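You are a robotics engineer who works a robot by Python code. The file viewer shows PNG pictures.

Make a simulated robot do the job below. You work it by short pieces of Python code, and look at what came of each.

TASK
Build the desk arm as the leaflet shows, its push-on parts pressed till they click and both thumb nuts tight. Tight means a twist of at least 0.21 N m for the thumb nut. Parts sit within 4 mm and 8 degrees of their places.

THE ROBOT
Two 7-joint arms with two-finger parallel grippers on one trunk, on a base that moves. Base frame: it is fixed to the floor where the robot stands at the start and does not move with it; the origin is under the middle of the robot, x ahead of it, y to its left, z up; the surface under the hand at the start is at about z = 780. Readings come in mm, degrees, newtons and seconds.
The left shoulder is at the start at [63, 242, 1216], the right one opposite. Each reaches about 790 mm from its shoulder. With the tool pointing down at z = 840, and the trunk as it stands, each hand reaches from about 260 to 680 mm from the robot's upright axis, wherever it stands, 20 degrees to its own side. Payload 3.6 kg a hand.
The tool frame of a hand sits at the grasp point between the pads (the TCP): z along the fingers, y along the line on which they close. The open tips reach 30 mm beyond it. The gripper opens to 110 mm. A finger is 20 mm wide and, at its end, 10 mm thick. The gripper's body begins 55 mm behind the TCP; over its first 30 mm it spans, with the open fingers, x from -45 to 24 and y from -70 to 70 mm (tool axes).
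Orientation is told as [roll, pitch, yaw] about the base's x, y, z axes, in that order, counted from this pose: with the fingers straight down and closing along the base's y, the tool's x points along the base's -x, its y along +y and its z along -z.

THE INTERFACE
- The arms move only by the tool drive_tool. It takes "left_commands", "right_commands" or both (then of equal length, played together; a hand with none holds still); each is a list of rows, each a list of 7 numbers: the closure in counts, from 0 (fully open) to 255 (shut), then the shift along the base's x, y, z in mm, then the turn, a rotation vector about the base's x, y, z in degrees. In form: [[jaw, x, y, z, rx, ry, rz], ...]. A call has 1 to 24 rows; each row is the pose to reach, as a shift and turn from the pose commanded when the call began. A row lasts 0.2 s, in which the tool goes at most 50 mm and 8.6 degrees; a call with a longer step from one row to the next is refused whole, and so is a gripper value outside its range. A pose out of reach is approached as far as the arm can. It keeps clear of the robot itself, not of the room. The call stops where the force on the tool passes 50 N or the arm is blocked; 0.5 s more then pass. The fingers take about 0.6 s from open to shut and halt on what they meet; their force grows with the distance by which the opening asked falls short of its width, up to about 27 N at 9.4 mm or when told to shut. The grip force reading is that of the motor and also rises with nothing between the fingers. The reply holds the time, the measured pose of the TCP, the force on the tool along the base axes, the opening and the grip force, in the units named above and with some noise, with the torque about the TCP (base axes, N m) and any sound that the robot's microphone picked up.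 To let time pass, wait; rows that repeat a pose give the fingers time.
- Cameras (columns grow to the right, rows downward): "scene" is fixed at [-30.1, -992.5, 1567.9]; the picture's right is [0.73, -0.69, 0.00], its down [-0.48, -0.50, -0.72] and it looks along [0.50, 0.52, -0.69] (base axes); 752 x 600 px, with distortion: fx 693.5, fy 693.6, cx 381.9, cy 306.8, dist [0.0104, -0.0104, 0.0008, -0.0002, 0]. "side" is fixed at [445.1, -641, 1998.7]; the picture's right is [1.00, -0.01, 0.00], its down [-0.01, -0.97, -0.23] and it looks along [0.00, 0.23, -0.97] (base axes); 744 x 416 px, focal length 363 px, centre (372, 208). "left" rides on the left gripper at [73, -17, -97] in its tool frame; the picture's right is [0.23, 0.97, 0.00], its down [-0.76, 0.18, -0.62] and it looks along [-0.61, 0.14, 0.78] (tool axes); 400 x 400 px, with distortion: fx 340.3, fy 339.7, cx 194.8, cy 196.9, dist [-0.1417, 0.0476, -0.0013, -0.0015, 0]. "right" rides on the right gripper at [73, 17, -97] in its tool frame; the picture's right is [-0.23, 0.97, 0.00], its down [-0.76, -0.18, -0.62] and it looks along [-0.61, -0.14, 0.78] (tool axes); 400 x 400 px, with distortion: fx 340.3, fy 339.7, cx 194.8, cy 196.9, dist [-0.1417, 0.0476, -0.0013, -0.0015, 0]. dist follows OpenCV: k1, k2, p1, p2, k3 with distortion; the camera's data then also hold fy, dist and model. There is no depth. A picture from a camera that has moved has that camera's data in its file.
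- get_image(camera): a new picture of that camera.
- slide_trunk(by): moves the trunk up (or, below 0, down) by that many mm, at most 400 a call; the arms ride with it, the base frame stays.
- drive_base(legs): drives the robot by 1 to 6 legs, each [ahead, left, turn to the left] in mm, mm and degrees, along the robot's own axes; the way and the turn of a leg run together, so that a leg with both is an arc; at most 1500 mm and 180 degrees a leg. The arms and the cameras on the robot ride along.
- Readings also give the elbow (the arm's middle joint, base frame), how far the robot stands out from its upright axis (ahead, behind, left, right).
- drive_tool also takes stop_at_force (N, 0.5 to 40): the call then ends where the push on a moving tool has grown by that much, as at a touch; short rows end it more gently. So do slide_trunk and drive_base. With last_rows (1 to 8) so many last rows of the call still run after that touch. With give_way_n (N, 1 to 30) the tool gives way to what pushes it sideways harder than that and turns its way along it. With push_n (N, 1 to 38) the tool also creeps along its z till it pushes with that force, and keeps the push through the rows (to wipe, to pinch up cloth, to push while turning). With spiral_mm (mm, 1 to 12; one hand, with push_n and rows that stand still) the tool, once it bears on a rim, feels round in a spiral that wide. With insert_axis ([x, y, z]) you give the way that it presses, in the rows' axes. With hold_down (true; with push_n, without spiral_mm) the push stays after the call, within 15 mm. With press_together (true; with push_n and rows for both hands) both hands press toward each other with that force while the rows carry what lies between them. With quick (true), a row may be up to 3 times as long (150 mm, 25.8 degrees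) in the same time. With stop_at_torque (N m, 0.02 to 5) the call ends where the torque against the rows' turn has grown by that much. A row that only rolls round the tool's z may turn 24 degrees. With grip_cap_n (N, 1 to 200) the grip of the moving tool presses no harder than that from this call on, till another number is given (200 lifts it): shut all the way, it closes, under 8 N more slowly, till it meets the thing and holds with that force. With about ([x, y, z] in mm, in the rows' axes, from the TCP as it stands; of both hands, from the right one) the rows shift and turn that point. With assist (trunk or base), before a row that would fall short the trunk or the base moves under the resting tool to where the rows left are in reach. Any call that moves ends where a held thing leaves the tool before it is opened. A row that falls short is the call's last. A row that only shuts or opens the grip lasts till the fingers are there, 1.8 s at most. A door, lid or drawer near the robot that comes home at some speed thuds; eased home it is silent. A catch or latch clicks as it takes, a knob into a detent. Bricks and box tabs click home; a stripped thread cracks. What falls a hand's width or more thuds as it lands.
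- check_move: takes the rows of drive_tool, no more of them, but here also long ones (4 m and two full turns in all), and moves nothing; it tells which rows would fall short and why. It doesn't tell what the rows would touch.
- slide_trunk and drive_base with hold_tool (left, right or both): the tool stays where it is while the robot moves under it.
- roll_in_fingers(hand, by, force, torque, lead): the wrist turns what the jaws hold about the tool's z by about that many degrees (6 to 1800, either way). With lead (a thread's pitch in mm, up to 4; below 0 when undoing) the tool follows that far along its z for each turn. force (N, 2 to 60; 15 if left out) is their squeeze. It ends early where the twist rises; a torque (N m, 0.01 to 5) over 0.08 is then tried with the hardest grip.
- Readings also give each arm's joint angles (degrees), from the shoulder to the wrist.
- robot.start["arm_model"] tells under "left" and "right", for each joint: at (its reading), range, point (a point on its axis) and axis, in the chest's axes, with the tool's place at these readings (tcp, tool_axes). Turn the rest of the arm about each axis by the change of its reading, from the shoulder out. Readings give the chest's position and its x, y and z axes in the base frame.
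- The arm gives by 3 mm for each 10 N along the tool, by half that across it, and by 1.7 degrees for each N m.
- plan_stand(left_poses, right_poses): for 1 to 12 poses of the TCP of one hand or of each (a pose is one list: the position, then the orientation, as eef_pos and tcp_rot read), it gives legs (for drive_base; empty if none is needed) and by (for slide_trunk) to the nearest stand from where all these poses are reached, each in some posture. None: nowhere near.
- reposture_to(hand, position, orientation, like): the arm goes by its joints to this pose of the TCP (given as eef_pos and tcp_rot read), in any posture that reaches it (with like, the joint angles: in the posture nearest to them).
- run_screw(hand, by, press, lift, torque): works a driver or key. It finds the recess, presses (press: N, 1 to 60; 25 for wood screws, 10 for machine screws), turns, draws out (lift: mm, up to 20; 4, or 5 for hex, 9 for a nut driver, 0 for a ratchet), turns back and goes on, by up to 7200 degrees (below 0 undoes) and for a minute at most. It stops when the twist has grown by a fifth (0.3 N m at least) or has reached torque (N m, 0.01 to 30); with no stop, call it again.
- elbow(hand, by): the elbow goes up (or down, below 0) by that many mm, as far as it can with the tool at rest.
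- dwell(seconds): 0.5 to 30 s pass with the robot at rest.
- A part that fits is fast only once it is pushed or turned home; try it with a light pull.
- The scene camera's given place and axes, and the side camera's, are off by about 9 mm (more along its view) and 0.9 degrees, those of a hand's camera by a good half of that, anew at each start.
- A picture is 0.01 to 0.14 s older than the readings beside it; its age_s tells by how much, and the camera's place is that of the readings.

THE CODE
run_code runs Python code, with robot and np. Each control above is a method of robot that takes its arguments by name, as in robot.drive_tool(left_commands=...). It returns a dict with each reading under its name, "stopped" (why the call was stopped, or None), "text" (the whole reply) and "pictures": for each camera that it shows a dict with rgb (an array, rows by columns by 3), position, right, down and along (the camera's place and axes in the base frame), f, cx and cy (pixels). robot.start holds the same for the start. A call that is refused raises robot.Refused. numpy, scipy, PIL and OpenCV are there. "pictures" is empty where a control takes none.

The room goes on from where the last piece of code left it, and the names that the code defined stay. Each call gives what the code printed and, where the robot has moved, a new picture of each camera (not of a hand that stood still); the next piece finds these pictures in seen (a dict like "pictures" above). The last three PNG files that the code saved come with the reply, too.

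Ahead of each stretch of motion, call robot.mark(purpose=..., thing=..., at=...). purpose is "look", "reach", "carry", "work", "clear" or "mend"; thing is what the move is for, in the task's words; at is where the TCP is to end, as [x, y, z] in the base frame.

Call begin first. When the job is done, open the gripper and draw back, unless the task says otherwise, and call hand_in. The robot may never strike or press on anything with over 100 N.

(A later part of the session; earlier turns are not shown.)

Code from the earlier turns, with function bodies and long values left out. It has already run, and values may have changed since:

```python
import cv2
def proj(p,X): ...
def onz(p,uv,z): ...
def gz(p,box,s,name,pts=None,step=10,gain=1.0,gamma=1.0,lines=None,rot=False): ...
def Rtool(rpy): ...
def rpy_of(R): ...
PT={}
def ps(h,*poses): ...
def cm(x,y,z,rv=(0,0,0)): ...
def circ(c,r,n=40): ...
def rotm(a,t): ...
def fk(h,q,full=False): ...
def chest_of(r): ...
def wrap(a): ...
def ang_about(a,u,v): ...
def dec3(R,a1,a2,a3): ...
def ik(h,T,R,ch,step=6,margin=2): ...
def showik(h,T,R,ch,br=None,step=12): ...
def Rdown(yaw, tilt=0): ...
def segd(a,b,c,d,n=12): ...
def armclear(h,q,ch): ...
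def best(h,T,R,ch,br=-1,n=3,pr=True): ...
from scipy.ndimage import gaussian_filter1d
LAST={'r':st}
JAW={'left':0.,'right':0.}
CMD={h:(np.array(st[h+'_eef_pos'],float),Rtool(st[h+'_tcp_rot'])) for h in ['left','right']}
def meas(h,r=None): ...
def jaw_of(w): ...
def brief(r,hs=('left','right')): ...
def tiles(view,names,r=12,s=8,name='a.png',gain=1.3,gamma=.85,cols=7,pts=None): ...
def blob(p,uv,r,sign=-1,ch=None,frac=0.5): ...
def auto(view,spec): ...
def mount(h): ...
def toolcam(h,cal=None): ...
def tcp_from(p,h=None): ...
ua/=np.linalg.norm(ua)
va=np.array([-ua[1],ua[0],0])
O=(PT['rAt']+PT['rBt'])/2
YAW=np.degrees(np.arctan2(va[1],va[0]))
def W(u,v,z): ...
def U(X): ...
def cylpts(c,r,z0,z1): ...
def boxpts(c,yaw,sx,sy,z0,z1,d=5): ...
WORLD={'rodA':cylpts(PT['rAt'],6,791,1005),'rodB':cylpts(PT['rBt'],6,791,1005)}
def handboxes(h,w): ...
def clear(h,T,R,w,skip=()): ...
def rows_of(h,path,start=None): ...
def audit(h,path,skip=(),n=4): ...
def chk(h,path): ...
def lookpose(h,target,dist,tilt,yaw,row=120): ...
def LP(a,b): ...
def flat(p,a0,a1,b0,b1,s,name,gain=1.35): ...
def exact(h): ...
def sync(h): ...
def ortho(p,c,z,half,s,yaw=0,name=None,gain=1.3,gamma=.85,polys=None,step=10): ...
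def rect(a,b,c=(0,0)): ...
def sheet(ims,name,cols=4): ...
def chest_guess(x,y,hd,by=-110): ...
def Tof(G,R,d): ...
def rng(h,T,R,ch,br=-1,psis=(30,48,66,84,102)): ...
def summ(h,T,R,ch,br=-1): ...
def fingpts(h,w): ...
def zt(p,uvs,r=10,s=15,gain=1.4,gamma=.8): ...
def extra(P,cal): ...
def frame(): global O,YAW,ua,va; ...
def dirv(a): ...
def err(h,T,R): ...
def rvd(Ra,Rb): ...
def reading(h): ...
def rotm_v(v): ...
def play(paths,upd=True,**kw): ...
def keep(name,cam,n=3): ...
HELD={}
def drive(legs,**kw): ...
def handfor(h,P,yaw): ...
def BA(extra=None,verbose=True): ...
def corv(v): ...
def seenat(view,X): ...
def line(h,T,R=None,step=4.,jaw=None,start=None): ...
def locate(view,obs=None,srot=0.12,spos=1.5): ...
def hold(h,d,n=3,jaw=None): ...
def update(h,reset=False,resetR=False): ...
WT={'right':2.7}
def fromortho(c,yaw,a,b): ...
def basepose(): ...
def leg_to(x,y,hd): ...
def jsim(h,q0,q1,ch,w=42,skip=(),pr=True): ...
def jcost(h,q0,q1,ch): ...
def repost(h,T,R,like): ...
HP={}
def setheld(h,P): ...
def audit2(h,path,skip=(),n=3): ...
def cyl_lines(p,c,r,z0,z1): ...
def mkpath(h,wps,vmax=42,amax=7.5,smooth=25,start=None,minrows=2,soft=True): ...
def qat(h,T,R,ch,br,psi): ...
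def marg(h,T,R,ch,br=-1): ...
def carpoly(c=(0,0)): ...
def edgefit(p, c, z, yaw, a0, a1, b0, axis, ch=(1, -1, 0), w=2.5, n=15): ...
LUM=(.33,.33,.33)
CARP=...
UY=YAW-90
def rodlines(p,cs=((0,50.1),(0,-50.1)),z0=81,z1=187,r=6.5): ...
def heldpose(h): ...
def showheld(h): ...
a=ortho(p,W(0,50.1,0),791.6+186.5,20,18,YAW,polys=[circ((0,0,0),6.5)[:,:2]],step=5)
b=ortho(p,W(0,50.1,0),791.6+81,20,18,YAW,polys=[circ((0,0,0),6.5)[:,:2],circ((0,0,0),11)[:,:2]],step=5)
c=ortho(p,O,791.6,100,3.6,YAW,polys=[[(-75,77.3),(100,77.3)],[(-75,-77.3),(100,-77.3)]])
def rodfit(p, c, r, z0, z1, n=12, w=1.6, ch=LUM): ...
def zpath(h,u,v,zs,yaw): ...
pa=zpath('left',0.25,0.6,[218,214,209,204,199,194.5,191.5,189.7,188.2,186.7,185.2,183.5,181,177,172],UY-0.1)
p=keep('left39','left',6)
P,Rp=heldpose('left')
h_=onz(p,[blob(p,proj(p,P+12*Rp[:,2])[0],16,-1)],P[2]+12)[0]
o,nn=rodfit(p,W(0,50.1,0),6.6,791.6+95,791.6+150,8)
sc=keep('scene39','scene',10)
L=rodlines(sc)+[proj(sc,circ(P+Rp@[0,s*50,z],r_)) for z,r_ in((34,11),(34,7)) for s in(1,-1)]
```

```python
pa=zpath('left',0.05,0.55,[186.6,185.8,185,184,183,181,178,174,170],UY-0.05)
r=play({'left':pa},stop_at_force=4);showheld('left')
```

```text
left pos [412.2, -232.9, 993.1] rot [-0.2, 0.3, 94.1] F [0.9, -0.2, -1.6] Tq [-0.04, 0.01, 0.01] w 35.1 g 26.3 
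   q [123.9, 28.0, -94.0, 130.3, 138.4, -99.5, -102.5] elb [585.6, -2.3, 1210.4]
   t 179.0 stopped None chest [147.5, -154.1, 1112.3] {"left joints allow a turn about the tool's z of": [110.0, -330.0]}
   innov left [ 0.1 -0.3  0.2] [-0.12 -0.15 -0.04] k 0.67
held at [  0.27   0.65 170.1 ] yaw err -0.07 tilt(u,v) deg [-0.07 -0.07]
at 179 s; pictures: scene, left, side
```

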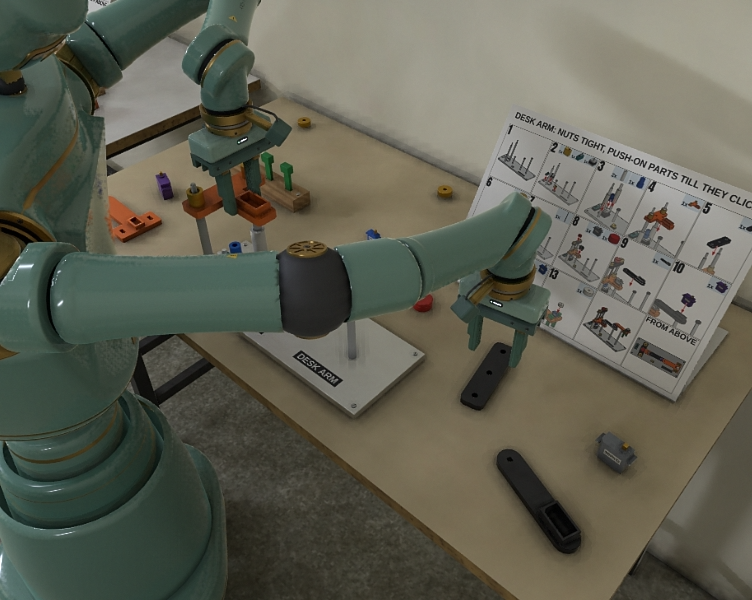

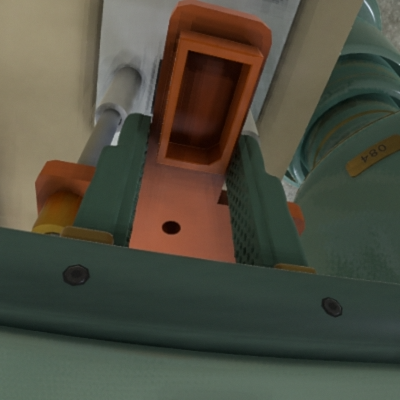

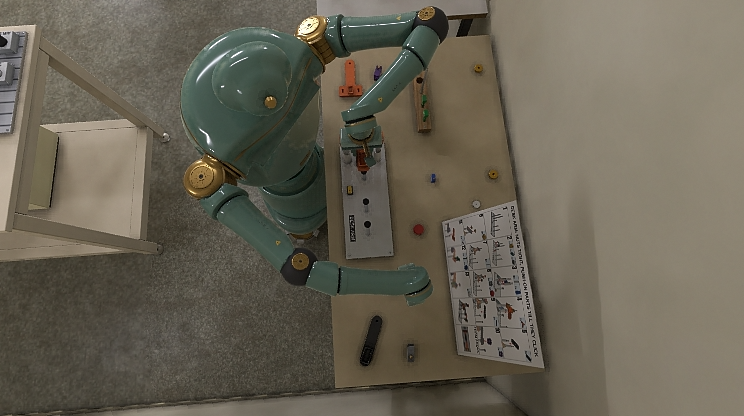

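```python
zs=list(np.arange(165,90,-7.5))+[90,87,84.5,82.5,81,79.5,78,76.5]
pa=zpath('left',0.2,0.6,zs,UY-0.05);audit('left',pa);chk('left',pa)
r=play({'left':pa},stop_at_force=5);showheld('left')
```

```text
left 18 rows; clearance [('rodB', (5.1, 'flange', 12)), ('rodA', (6.9, 'flange', 17)), ('p1', (7.9, 'tip-1', 17)), ('coup', (21.3, 'tip-1', 17))]
check: every row is in reach
left pos [411.4, -232.5, 952.3] rot [0.1, -0.1, 94.0] F [-2.2, 2.5, -1.6] Tq [-0.06, -0.01, -0.02] w 35.1 g 27.5 
   q [117.8, 27.4, -96.9, 131.5, 129.9, -97.6, -101.4] elb [593.6, -12.8, 1180.4]
   t 181.6 stopped stopped in row 7 (left hand): the force on the tool changed by as much as was asked; the commanded pose now lies on the row's line, as far along as the tool got chest [147.2, -153.8, 1112.3] {"left joints allow a turn about the tool's z of": [110.0, -340.0], 'stopped in row 7 (left hand)': "the force on the tool changed by as much as was asked; the commanded pose now lies on the row's line, as far along as the tool got"}
   innov left [ 0.1  0.3 52.9] [ 0.21  0.18 -0.1 ] k 1.00
held at [ -0.16   0.76 129.39] yaw err -0.10 tilt(u,v) deg [0.11 0.08]
at 182 s; pictures: scene, left, side
```

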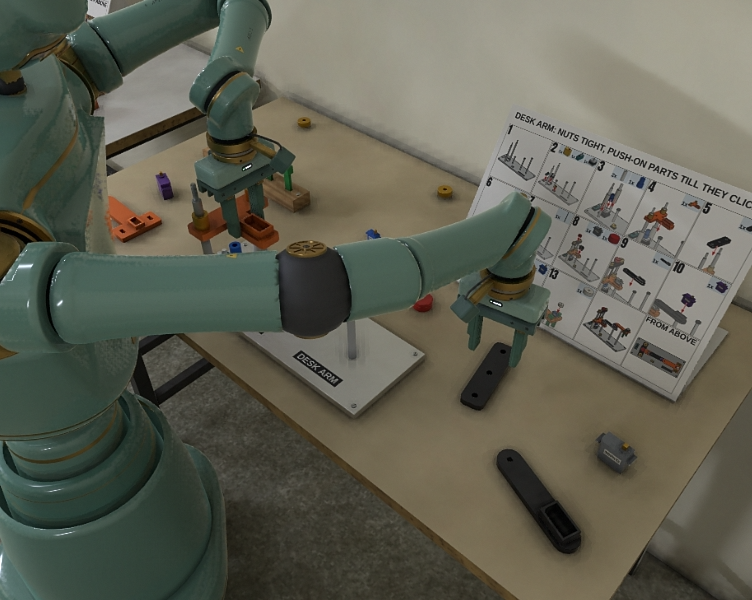

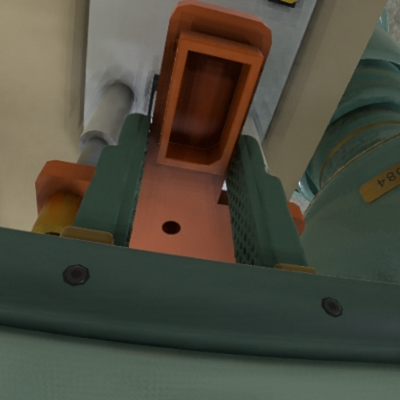

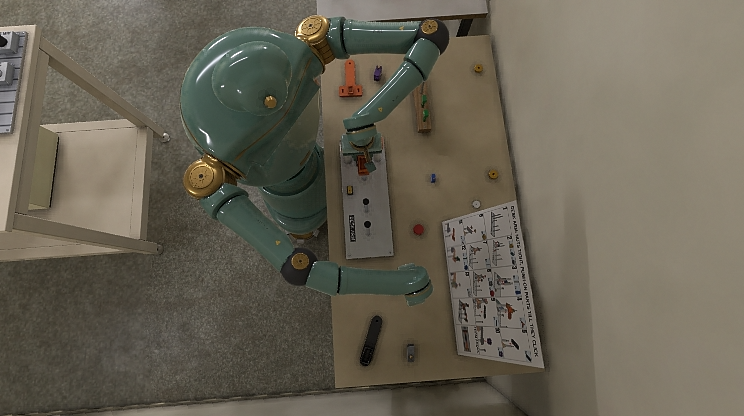

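```python
zs=[126,120,113,106,99,93,88.5,85.5,83,81,79.5,78,76.5]
pa=zpath('left',-0.65,0.25,zs,UY-0.1)
r=play({'left':pa},stop_at_force=7);showheld('left')
```

```text
left pos [411.6, -233.2, 903.9] rot [-0.1, 0.2, 94.0] F [-0.3, -1.0, -1.4] Tq [-0.06, 0.01, -0.05] w 35.1 g 27.1 
   q [110.8, 26.8, -100.6, 132.3, 119.2, -95.8, -99.8] elb [598.2, -19.2, 1141.7]
   t 184.9 stopped stopped in row 12 (left hand): the force on the tool changed by as much as was asked; the commanded pose now lies on the row's line, as far along as the tool got chest [147.5, -154.1, 1112.2] {"left joints allow a turn about the tool's z of": [110.0, -340.0], 'stopped in row 12 (left hand)': "the force on the tool changed by as much as was asked; the commanded pose now lies on the row's line, as far along as the tool got"}
   innov left [-0.4 -0.9  3.9] [-0.13 -0.09 -0.03] k 1.00
held at [ 0.3  -0.19 80.3 ] yaw err -0.11 tilt(u,v) deg [-0.07 -0.04]
at 185 s; pictures: scene, left, side
```

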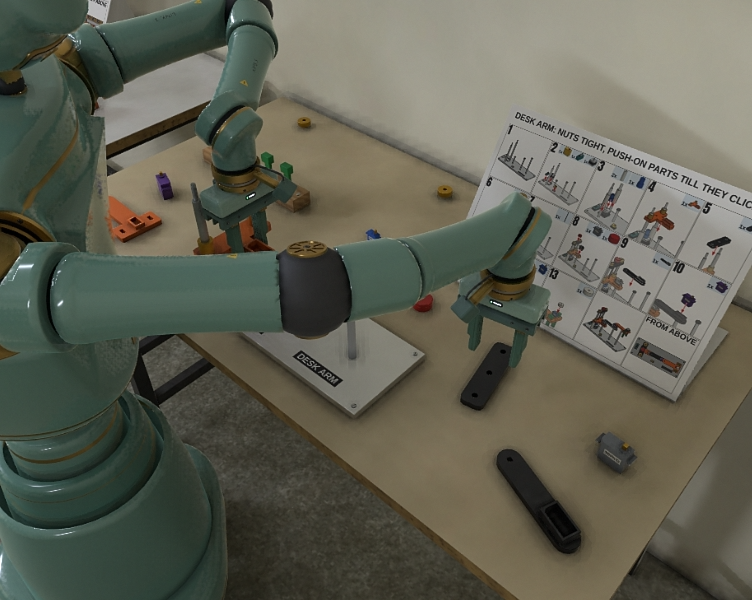

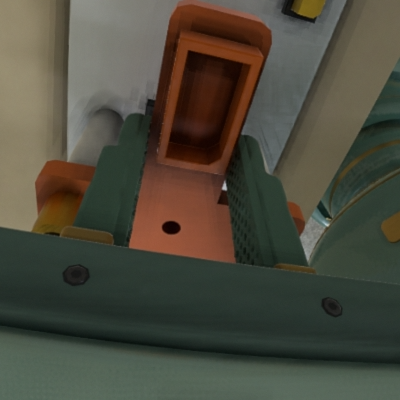

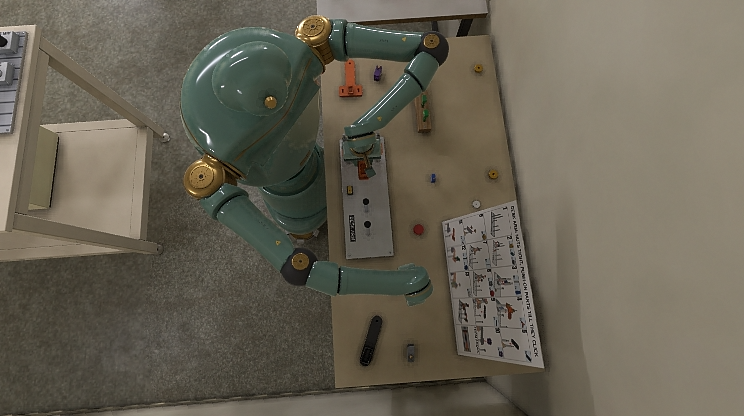

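```python
Rp=rotm([0,0,1],np.radians(UY));WORLD['carr']=CARP@Rp.T+W(0,0,80.3);HELD.pop('left');HP.pop('left');WT['left']=0
T,R=CMD['left'];TnL=np.r_[PT['nutL'][:2],812.5];RnL=Rdown(90)
p1=[(T,R,jaw_of(46))];JAW['left']=jaw_of(46)
p2=mkpath('left',[(T+6*ua+[0,0,48],None,None),(W(70,90,190),None,None),(np.array([720,-90,975.]),RnL,None),(TnL+[-12,-25,95],RnL,None),(TnL+[0,0,40],RnL,46)],smooth=20)
JAW['left']=255
audit('left',p1+p2,n=7);chk('left',p1+p2)
sc=keep('scene40','scene',8);sd=keep('side40','side',8)
sheet([gz(sc,(290,110,320,135),20,None,step=5,gain=1.4),gz(sc,(430,178,460,203),20,None,step=5,gain=1.4)],'a.png',2)
```

```text
left 23 rows; clearance [('carr', (4.6, 'tip-1', 0)), ('rodB', (5.8, 'bump', 3)), ('rodA', (6.1, 'flange', 0)), ('wall', (18.9, 'wrist', 22)), ('p1', (19.4, 'tip1', 0)), ('nutL', (27.7, 'tip1', 22)), ('table', (42.2, 'tip-1', 22))]
check: left hand would fall short: row 18, 19, 20, 21, 22, 23 (row 18: joint 6, 7 at its end (1 is at the shoulder); short by 39.0 mm and 0.0 degrees; another posture of the arm reaches the last pose; with assist the robot looks for a place from which the rows are in reach)
at 185 s; pictures: scene, side, a.png
```

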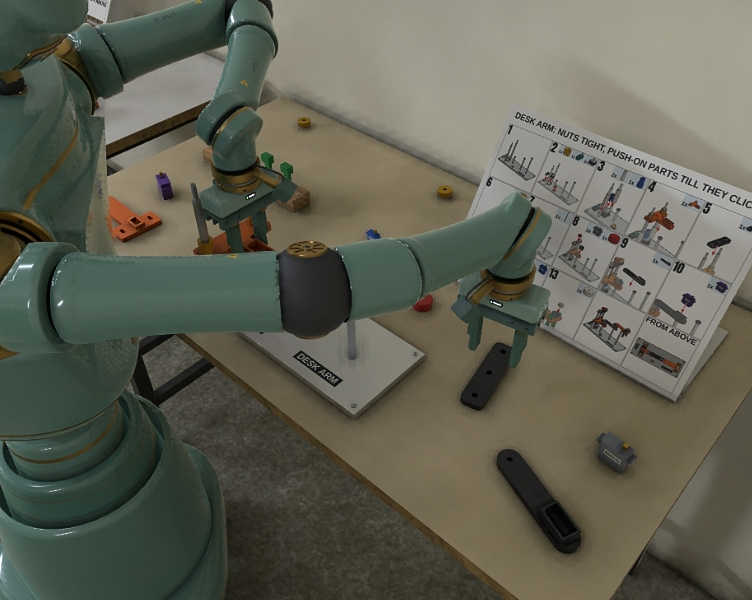

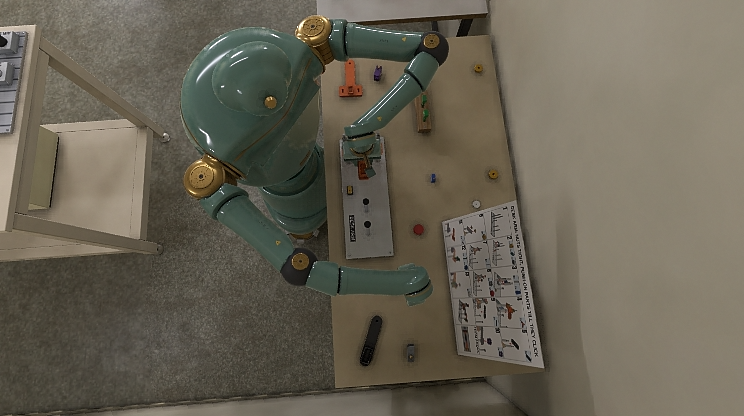

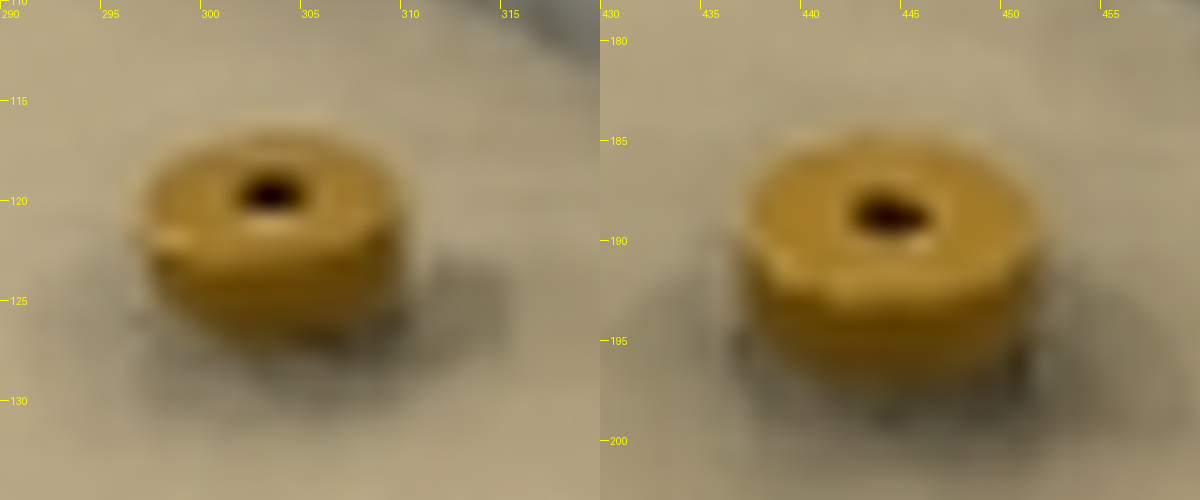

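```python
ch=chest_of(LAST['r'])
for i in range(8,len(p2),2):
    rng('left',p2[i][0],p2[i][1],ch,-1,psis=(60,72,84))
```

```text
left [ 656. -138.  977.] psi [60] [114]
     60 [ -34.  134.   42.  106.  139.  -84. -169.] [ 560.  122. 1249.] m3 c196
     60 [ 146.   46. -138.  106.  139.  -84. -169.] [ 560.  122. 1249.] m3 c196
     72 [ -45.  128.   58.  106.  136.  -96. -161.] [ 574.  137. 1208.] m11 c184
     72 [ 135.   52. -122.  106.  136.  -96. -161.] [ 574.  137. 1208.] m11 c184
     84 [ -59.  124.   78.  106.  135. -109. -152.] [ 584.  142. 1163.] m7 c156
     84 [ 121.   56. -102.  106.  135. -109. -152.] [ 584.  142. 1163.] m20 c156
left [718. -86. 973.] psi [36] [120]
     84 [ -58.  120.   74.   96.  134. -109. -168.] [ 576.  166. 1158.] m4 c152
     84 [ 122.   60. -106.   96.  134. -109. -168.] [ 576.  166. 1158.] m4 c153
left [754. -15. 953.] psi [-30] [120]
     60 [-31. 123.  29.  90. 139. -85. 163.] [ 551.  176. 1222.] m9 c173
left [787.  57. 931.] psi [-30] [96]
     60 [-32. 118.  25.  81. 139. -85. 151.] [ 547.  198. 1201.] m21 c166
     72 [-42. 112.  44.  81. 133. -95. 157.] [ 547.  213. 1168.] m15 c157
     72 [ 138.   68. -136.   81.  133.  -95.  157.] [ 547.  213. 1168.] m11 c158
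     84 [ -61.  108.   70.   81.  129. -105.  163.] [ 548.  221. 1133.] m5 c145
     84 [ 119.   72. -110.   81.  129. -105.  163.] [ 548.  221. 1133.] m9 c145
left [819. 128. 906.] psi [-30] [138]
     60 [-40. 114.  29.  67. 140. -86. 137.] [ 551.  207. 1172.] m24 c169
     72 [-51. 109.  49.  67. 133. -94. 143.] [ 548.  218. 1145.] m15 c162
     72 [ 129.   71. -131.   67.  133.  -94.  143.] [ 548.  218. 1145.] m16 c162
     84 [ 110.   74. -103.   67.  127. -103.  148.] [ 546.  224. 1116.] m24 c152
left [831. 154. 868.] psi [-30] [174]
     60 [-54. 113.  39.  58. 138. -84. 130.] [ 558.  203. 1142.] m12 c153
     60 [ 126.   67. -141.   58.  138.  -84.  130.] [ 558.  203. 1142.] m6 c153
     72 [ 114.   71. -119.   58.  130.  -91.  135.] [ 554.  213. 1119.] m28 c147
     84 [ 97.  72. -92.  58. 123. -99. 139.] [ 551.  217. 1094.] m33 c138
left [834. 160. 854.] psi [-30] [174]
     60 [-59. 113.  44.  56. 138. -83. 128.] [ 561.  201. 1131.] m7 c146
     60 [ 121.   67. -136.   56.  138.  -83.  128.] [ 561.  201. 1131.] m11 c146
     72 [ 109.   70. -115.   56.  129.  -90.  132.] [ 557.  210. 1109.] m32 c140
     84 [ 93.  71. -89.  56. 122. -98. 136.] [ 553.  214. 1086.] m36 c132
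at 185 s; pictures: none, as the robot has not moved
```

```python
RnL=Rdown(266);JAW['left']=jaw_of(46)
p2=mkpath('left',[(T+8*ua+[0,0,50],None,None),(W(85,85,175),Rdown(118),None),(np.array([630,-170,975.]),Rdown(170),None),(np.array([730,-40,960.]),Rdown(220),None),(TnL+[-25,-35,100],Rdown(258),None),(TnL+[0,0,40],RnL,46)],smooth=18,vmax=45,amax=8.2)
JAW['left']=255
audit('left',p1+p2,n=7);chk('left',p1+p2)
```

```text
left 28 rows; clearance [('carr', (4.6, 'tip-1', 0)), ('rodB', (6.0, 'flange', 0)), ('rodA', (6.1, 'flange', 0)), ('wall', (15.5, 'wrist', 27)), ('p1', (19.4, 'tip1', 0)), ('nutL', (27.7, 'tip-1', 27)), ('table', (42.2, 'tip-1', 27))]
check: every row is in reach
at 185 s; pictures: scene, side
```

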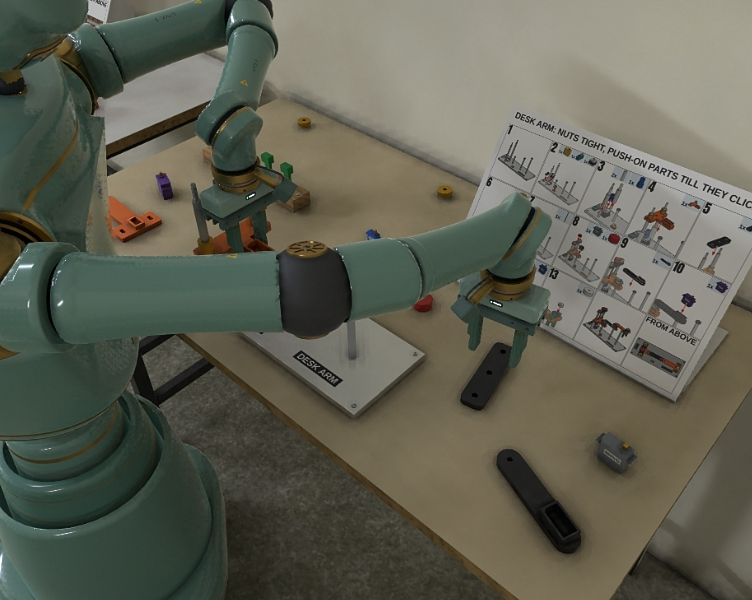

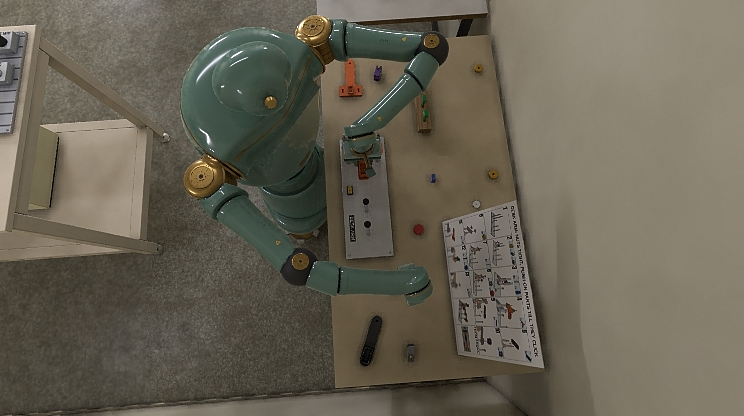

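```python
Tr=T+10*ua+[0,0,50];JAW['left']=jaw_of(46)
pA=p1+mkpath('left',[(Tr,None,None)],soft=False)
pB=mkpath('left',[(W(85,85,175),Rdown(120),None),(np.array([630,-170,975.]),Rdown(170),None),(np.array([730,-40,960.]),Rdown(220),None),(TnL+[-25,-35,100],Rdown(258),None),(TnL+[0,0,40],RnL,46)],smooth=18,vmax=46,amax=8.4,start=(Tr,R))
JAW['left']=255;print(len(pA),len(pB));audit('left',pA+pB,n=5)
robot.mark(purpose='clear',thing='orange carriage',at=[float(x) for x in Tr.round()])
r=play({'left':pA},upd=False)
robot.mark(purpose='reach',thing='thumb nut',at=[float(x) for x in TnL.round()])
r=play({'left':pB});p=keep('left41','left');q=keep('right41','right')
a=ortho(p,PT['nutL'],795.6,35,10,176,polys=[circ((0,0,0),14)[:,:2],circ((0,0,0),4)[:,:2]])
b=ortho(q,PT['tp2'],790.6,80,4.4,15,polys=[circ((0,s*50,0),4.4)[:,:2] for s in(-1,0,1)]+[rect(36,136)])
sheet([a,b],'a.png',2)
```

```text
4 26
left 30 rows; clearance [('carr', (4.6, 'tip-1', 1)), ('rodB', (6.0, 'flange', 0)), ('rodA', (6.1, 'flange', 0)), ('wall', (15.5, 'wrist', 29)), ('p1', (19.4, 'tip1', 0))]
left pos [410.7, -243.8, 955.1] rot [0.0, 0.2, 94.0] F [-0.8, 0.7, 0.0] Tq [0.03, 0.01, 0.0] w 46.4 g 0.0 
   q [117.9, 25.9, -96.5, 129.9, 130.1, -97.8, -101.4] elb [592.1, -18.5, 1181.3]
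   t 186.4 stopped None chest [147.4, -154.1, 1112.3] {"left joints allow a turn about the tool's z of": [110.0, -330.0]}
left pos [836.2, 162.0, 852.6] rot [-0.1, 0.1, -94.1] F [0.4, -0.5, -0.7] Tq [-0.04, 0.0, -0.02] w 46.4 g 0.0 
   q [110.2, 68.6, -119.4, 53.8, 131.8, -88.1, -53.8] elb [557.5, 202.1, 1117.2]
   t 192.3 stopped None chest [145.4, -154.8, 1115.9] {"left joints allow a turn about the tool's z of": [120.0, -230.0]}
   innov left [1.1 1.1 0.5] [0.05 0.14 0.02] k 0.67
at 192 s; pictures: scene, left, side, a.png
```

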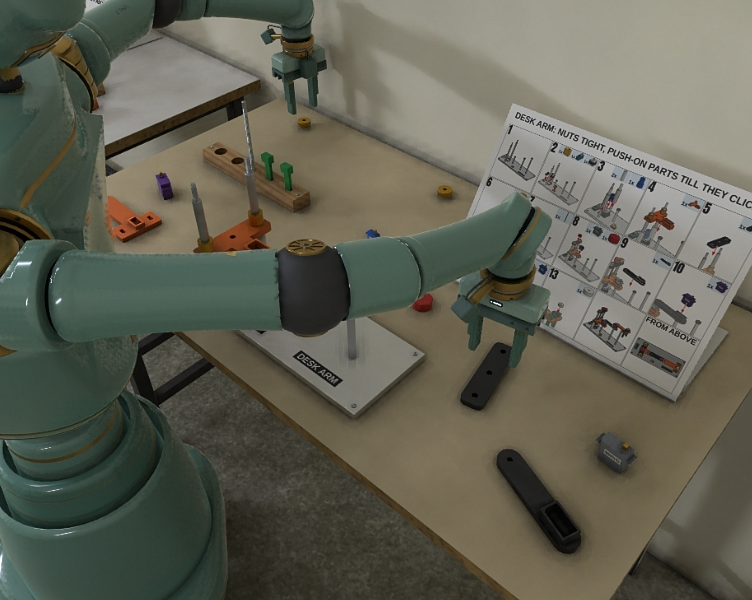

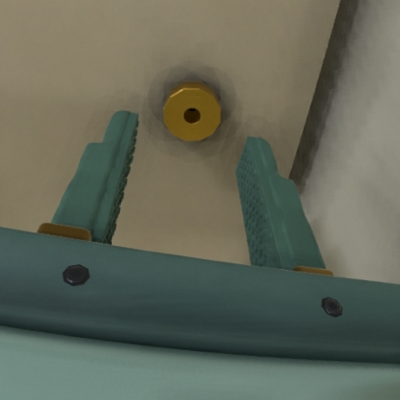

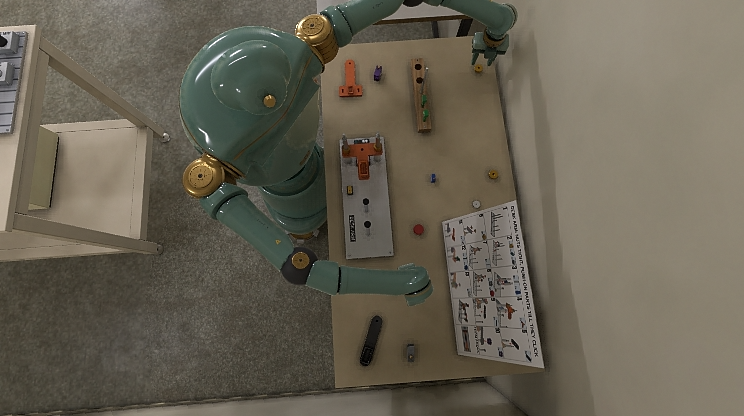

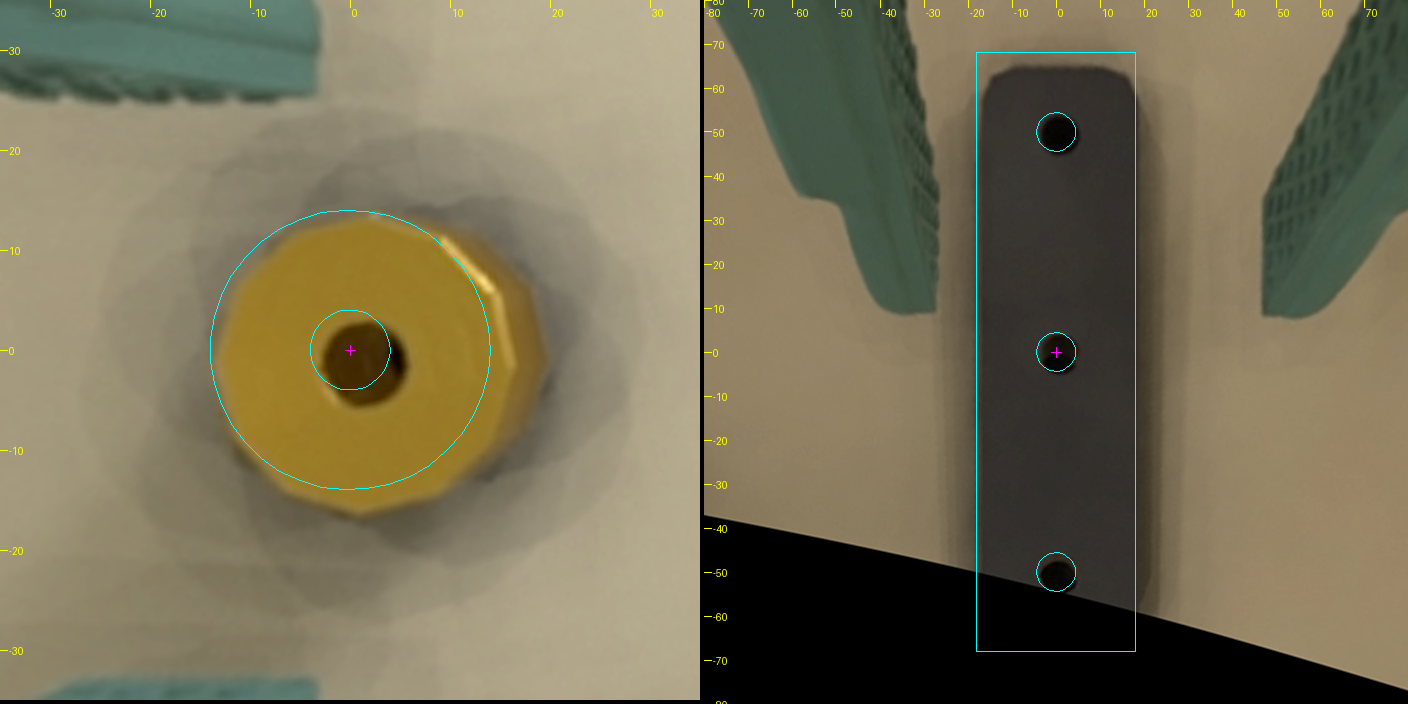

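```python
def holes(p,Xs,r=12,z=None): return np.array([onz(p,[blob(p,proj(p,X)[0],r,-1)],X[2] if z is None else z)[0] for X in Xs])
H=holes(q,[PT['tp2'],PT['tp3']],14);print(H.round(2),np.linalg.norm(H[1]-H[0]),np.degrees(np.arctan2(*(H[1]-H[0])[1::-1])))
print(edgefit(q,PT['tp2'],790.6,15,-45,50,-17.3,1,LUM,w=2))
Ttp=np.r_[H[0][:2],812.3];Rtp=Rdown(15.0)
robot.mark(purpose='reach',thing='black top plate',at=[float(x) for x in Ttp.round()])
pa=mkpath('right',[(Ttp,Rtp,45)],vmax=24)+[(Ttp,Rtp,255)]
r=play({'right':pa});q=keep('right42','right')
b=ortho(q,Ttp,790.6,80,5,15,polys=[circ((0,s*50.2,0),4.4)[:,:2] for s in(-1,0,1)]+[rect(35,130)],name='a.png',gain=1.8)
```

```text
[[ 551.46 -616.73  790.59]
 [ 599.66 -603.88  790.54]] 49.87962150968714 14.92551123509417
(-17.26, -0.2, 0.21)
right pos [549.6, -614.9, 811.5] rot [-0.3, 0.2, 15.0] F [0.1, 0.7, 0.1] Tq [0.02, -0.02, 0.0] w 35.2 g 27.4 
   q [97.4, 11.5, -106.9, 39.9, 126.5, -88.8, 6.5] elb [273.4, -562.7, 1075.7]
   t 194.9 stopped None chest [145.4, -154.7, 1115.9] {"right joints allow a turn about the tool's z of": [180.0, -180.0]}
   innov right [-0.4  1.6  0.1] [-0.3   0.09 -0.09] k 0.72
at 195 s; pictures: scene, right, side, a.png
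```

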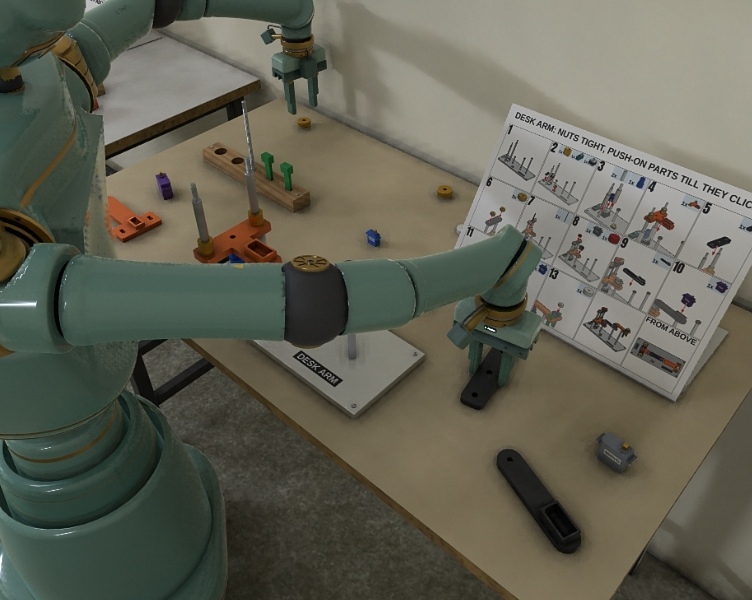

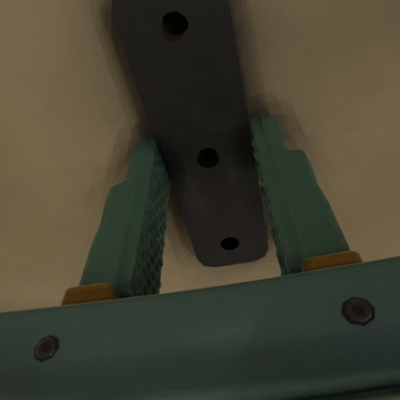

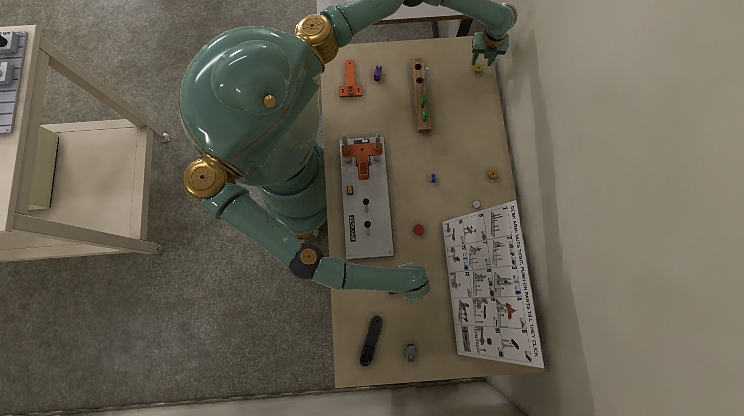

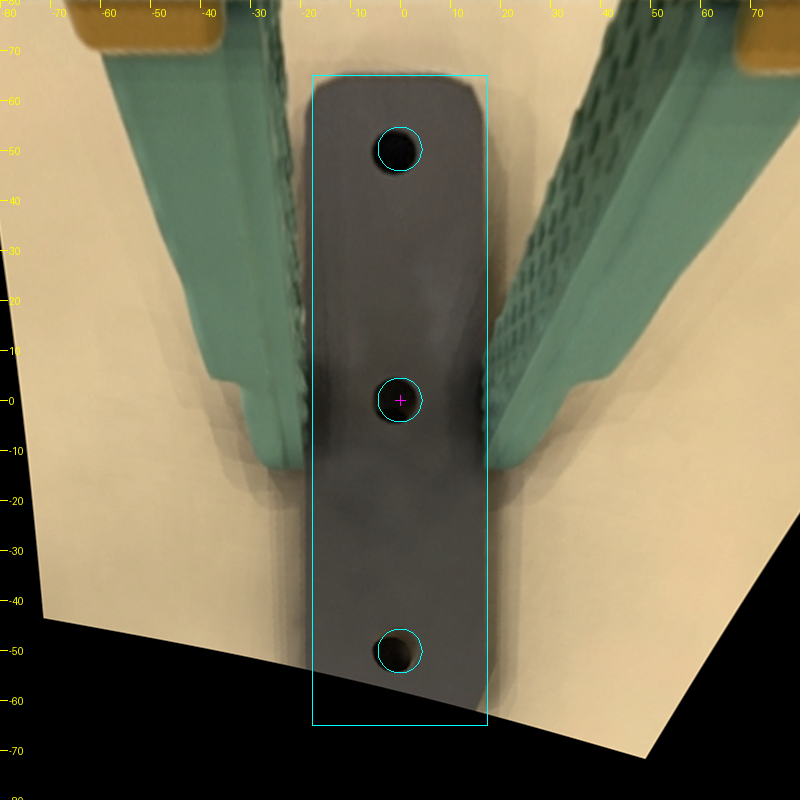

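```python
H=holes(q,[np.r_[Ttp[:2],790.6],np.r_[Ttp[:2],790.6]+50*dirv(15)],15);print((H-Ttp)@np.array([dirv(-75),dirv(15)]).T)
e1=edgefit(q,Ttp,790.6,15,-45,55,-18.7,1,LUM,w=1.5);e2=edgefit(q,Ttp,790.6,15,20,55,16.7,1,LUM,w=1.5);print(e1,e2)
T,R=CMD['right'];P=np.r_[H[0][:2],780.4];Rp=rotm([0,0,1],np.radians(-75))
HELD['right']={'R':R.T@Rp,'p':R.T@(P-T)};print(HELD['right']['p'].round(2));TPP=boxpts((0,0),0,36,130,0,10);setheld('right',TPP)
Th,Rh=handfor('right',W(0,0.3,213.5+4),UY);print(Th,rpy_of(Rh))
pa=mkpath('right',[(T+[0,3,45],None,None),(np.array([535,-500,975.]),Rdown(11),None),(Th+[35,-95,18],Rdown(6),None),(Th+[0,0,12],Rh,None),(Th,Rh,None)],smooth=20)
audit2('right',pa,n=4);chk('right',pa)
ch=chest_of(LAST['r'])
for i in range(0,len(pa),4): print(i,summ('right',pa[i][0],pa[i][1],ch))
```

```text
[[-1.15 -0.15]
 [-1.25 49.52]]
(-19.14, -0.04, 0.13) (16.69, -0.17, 0.08)
[ 0.07  0.08 32.01]
[ 408.76 -190.72 1041.13] [-0.18  0.11  4.01]
right 18 rows; clearance [('table', (10.2, 'tip-1', 0)), ('rodB', (32.3, 'tip1', 15)), ('rodA', (34.8, 'tip-1', 17)), ('p3', (61.0, 'tip-1', 7))]
   held [('p3', (6.6, 7)), ('rodA', (9.7, 17)), ('rodB', (10.9, 15)), ('p2', (61.5, 8))]
check: every row is in reach
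0 psi36..108 42:m8/c102 54:m20/c102 66:m30/c101 78:m36/c99 90:m36/c96
4 psi36..108 42:m8/c149 54:m17/c146 66:m24/c143 78:m30/c137 90:m35/c129
8 psi36..108 42:m7/c192 54:m14/c191 66:m19/c185 78:m22/c175 90:m23/c160
12 psi42..108 42:m4/c189 54:m10/c189 66:m14/c189 78:m16/c189 90:m15/c179
16 psi42..108 42:m6/c171 54:m12/c171 66:m16/c171 78:m15/c171 90:m14/c160
at 195 s; pictures: scene, side
```

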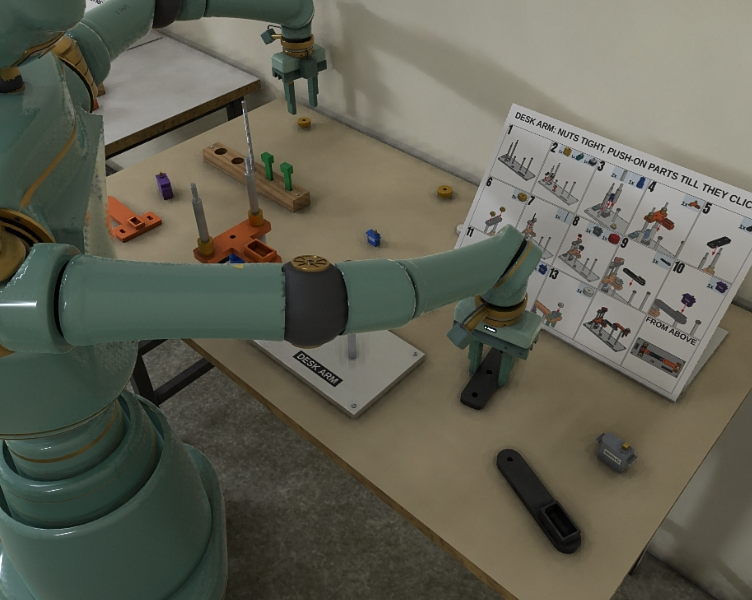

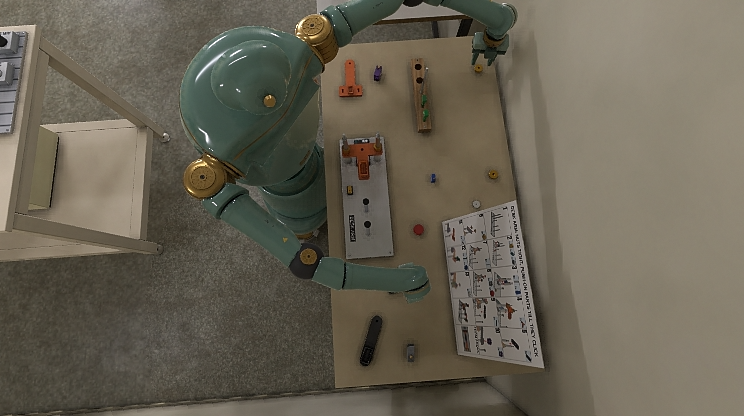

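```python
pa=mkpath('right',[(T+[0,3,50],None,None),(np.array([535,-530,1015.]),Rdown(11),None),(Th+[35,-110,20],Rdown(6),None),(Th+[0,0,12],Rh,None),(Th,Rh,None)],smooth=22)
audit2('right',pa,n=4)
robot.mark(purpose='carry',thing='black top plate',at=[float(x) for x in handfor('right',W(0,0,187),UY)[0].round()])
r=play({'right':pa});q=keep('right43','right',6);showheld('right');P,Rp=heldpose('right')
L=[proj(q,circ(W(0,s*50,213.5),4)) for s in(1,-1)]+[proj(q,circ(P+Rp@[0,s*50,10],4.4)) for s in(1,0,-1)]+[proj(q,circ(W(0,s*50,114.3),11)) for s in(1,-1)]+[proj(q,circ(PT['p2'],10))]
gz(q,(60,0,400,290),4.5,'a.png',lines=L,step=20,gain=1.7)
```

```text
right 19 rows; clearance [('table', (10.1, 'tip1', 0)), ('rodB', (32.4, 'tip1', 16)), ('rodA', (34.8, 'tip-1', 18)), ('p3', (63.4, 'tip-1', 8))]
   held [('rodA', (9.7, 18)), ('rodB', (10.5, 16)), ('p3', (28.2, 7)), ('leaflet', (69.7, 0))]
right pos [408.2, -190.4, 1042.1] rot [-0.3, -0.2, 4.1] F [0.1, 0.2, -0.7] Tq [0.01, 0.03, -0.03] w 35.2 g 26.7 
   q [143.2, -7.9, -98.7, 99.5, 153.7, -85.8, 86.3] elb [268.8, -436.9, 1302.0]
   t 199.1 stopped None chest [146.7, -155.2, 1112.2] {"right joints allow a turn about the tool's z of": [100.0, -320.0]}
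   innov right [-0.3  0.3  0.9] [-0.02 -0.24  0.01] k 0.63
held at [ -0.21   0.21 218.05] yaw err 0.01 tilt(u,v) deg [-0.02 -0.13]
at 199 s; pictures: scene, right, side, a.png
```

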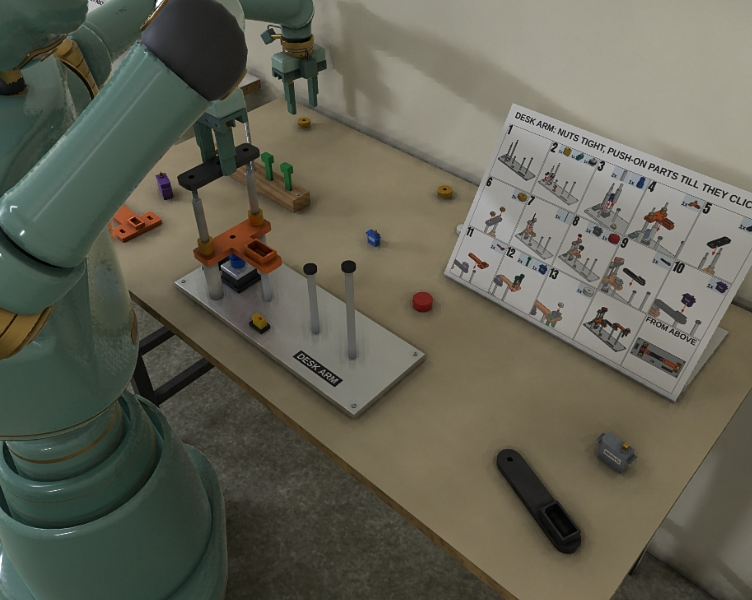

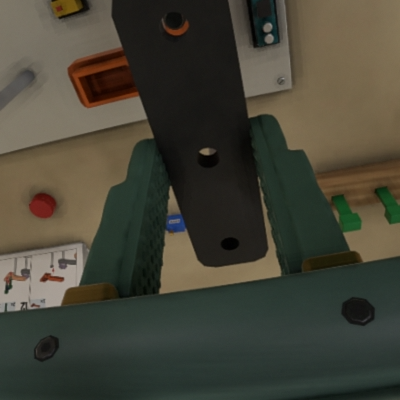

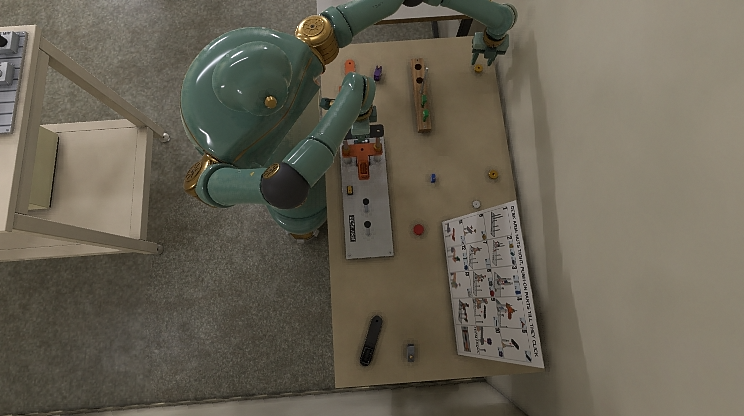

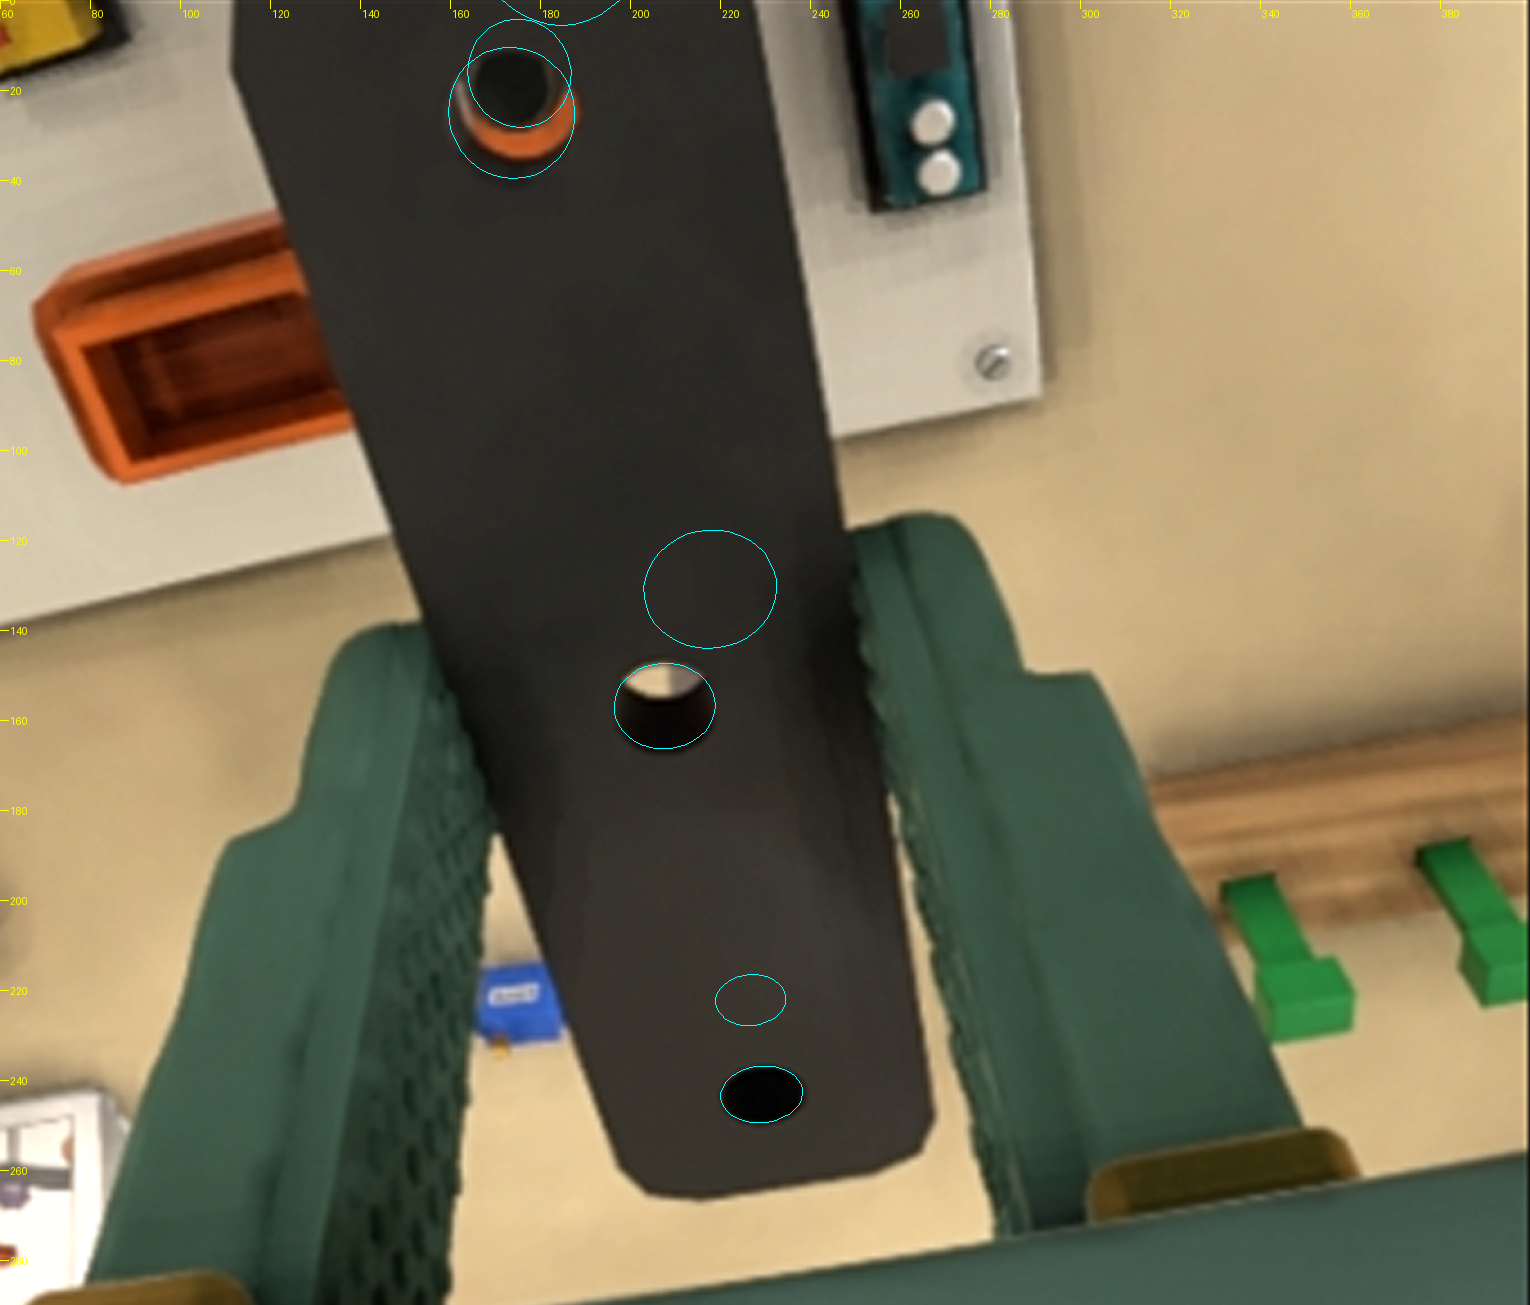

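```python
a=ortho(q,W(0,-50,0),791.6+213.5,10,36,YAW,polys=[circ((0,0,0),4)[:,:2],circ((0,0,0),3)[:,:2]],step=1,gain=2.2,gamma=.7)
Pn=P+Rp@[0,-50,0];print(U(Pn))
b=ortho(q,Pn,P[2],10,36,YAW,polys=[circ((0,0,0),4.4)[:,:2]],step=1,gain=2.2,gamma=.7)
c=ortho(q,Pn,P[2]+10,10,36,YAW,polys=[circ((0,0,0),4.4)[:,:2]],step=1,gain=3.5,gamma=.7)
sheet([a,b,c],'a.png',2)
print('base +v edge',edgefit(q,O,791.6,YAW,90,200,77.4,0,LUM,w=3),edgefit(q,O,791.6,YAW,-72,-35,77.4,0,LUM,w=3),'-u edge',edgefit(q,O,791.6,YAW,-10,70,-78.5,1,LUM,w=3))
print('top plate',edgefit(q,P,P[2]+10,YAW,-55,-15,-18,1,LUM,w=1.5),edgefit(q,P,P[2]+10,YAW,20,55,-18,1,LUM,w=1.5),edgefit(q,P,P[2]+10,YAW,25,55,18,1,LUM,w=1.5))
print('screw',U(holes(q,[PT['sFL']],7)),U(PT['sFL']))
```

```text
[ -0.2  -49.79 217.94]
base +v edge (76.83, -0.04, 0.08) (77.13, -0.13, 0.07) -u edge (-79.34, 0.32, 0.13)
Traceback (most recent call last):
  File "code116", line 7, in <module>
    print('top plate',edgefit(q,P,P[2]+10,YAW,-55,-15,-18,1,LUM,w=1.5),edgefit(q,P,P[2]+10,YAW,20,55,-18,1,LUM,w=1.5),edgefit(q,P,P[2]+10,YAW,25,55,18,1,LUM,w=1.5))
                      ~~~~~~~^^^^^^^^^^^^^^^^^^^^^^^^^^^^^^^^^^^^^^^^^
  File "code98", line 12, in edgefit
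    out=np.array(out);k=np.polyfit(out[:,0],out[:,1],1);res=out[:,1]-np.polyval(k,out[:,0]);m=abs(res)<max(.15,2*np.median(abs(res)));k=np.polyfit(out[m,0],out[m,1],1)
                                                                                                                                        ~~~~~~~~~~^^^^^^^^^^^^^^^^^^^^^
TypeError: expected non-empty vector for x
at 199 s; pictures: a.png
```

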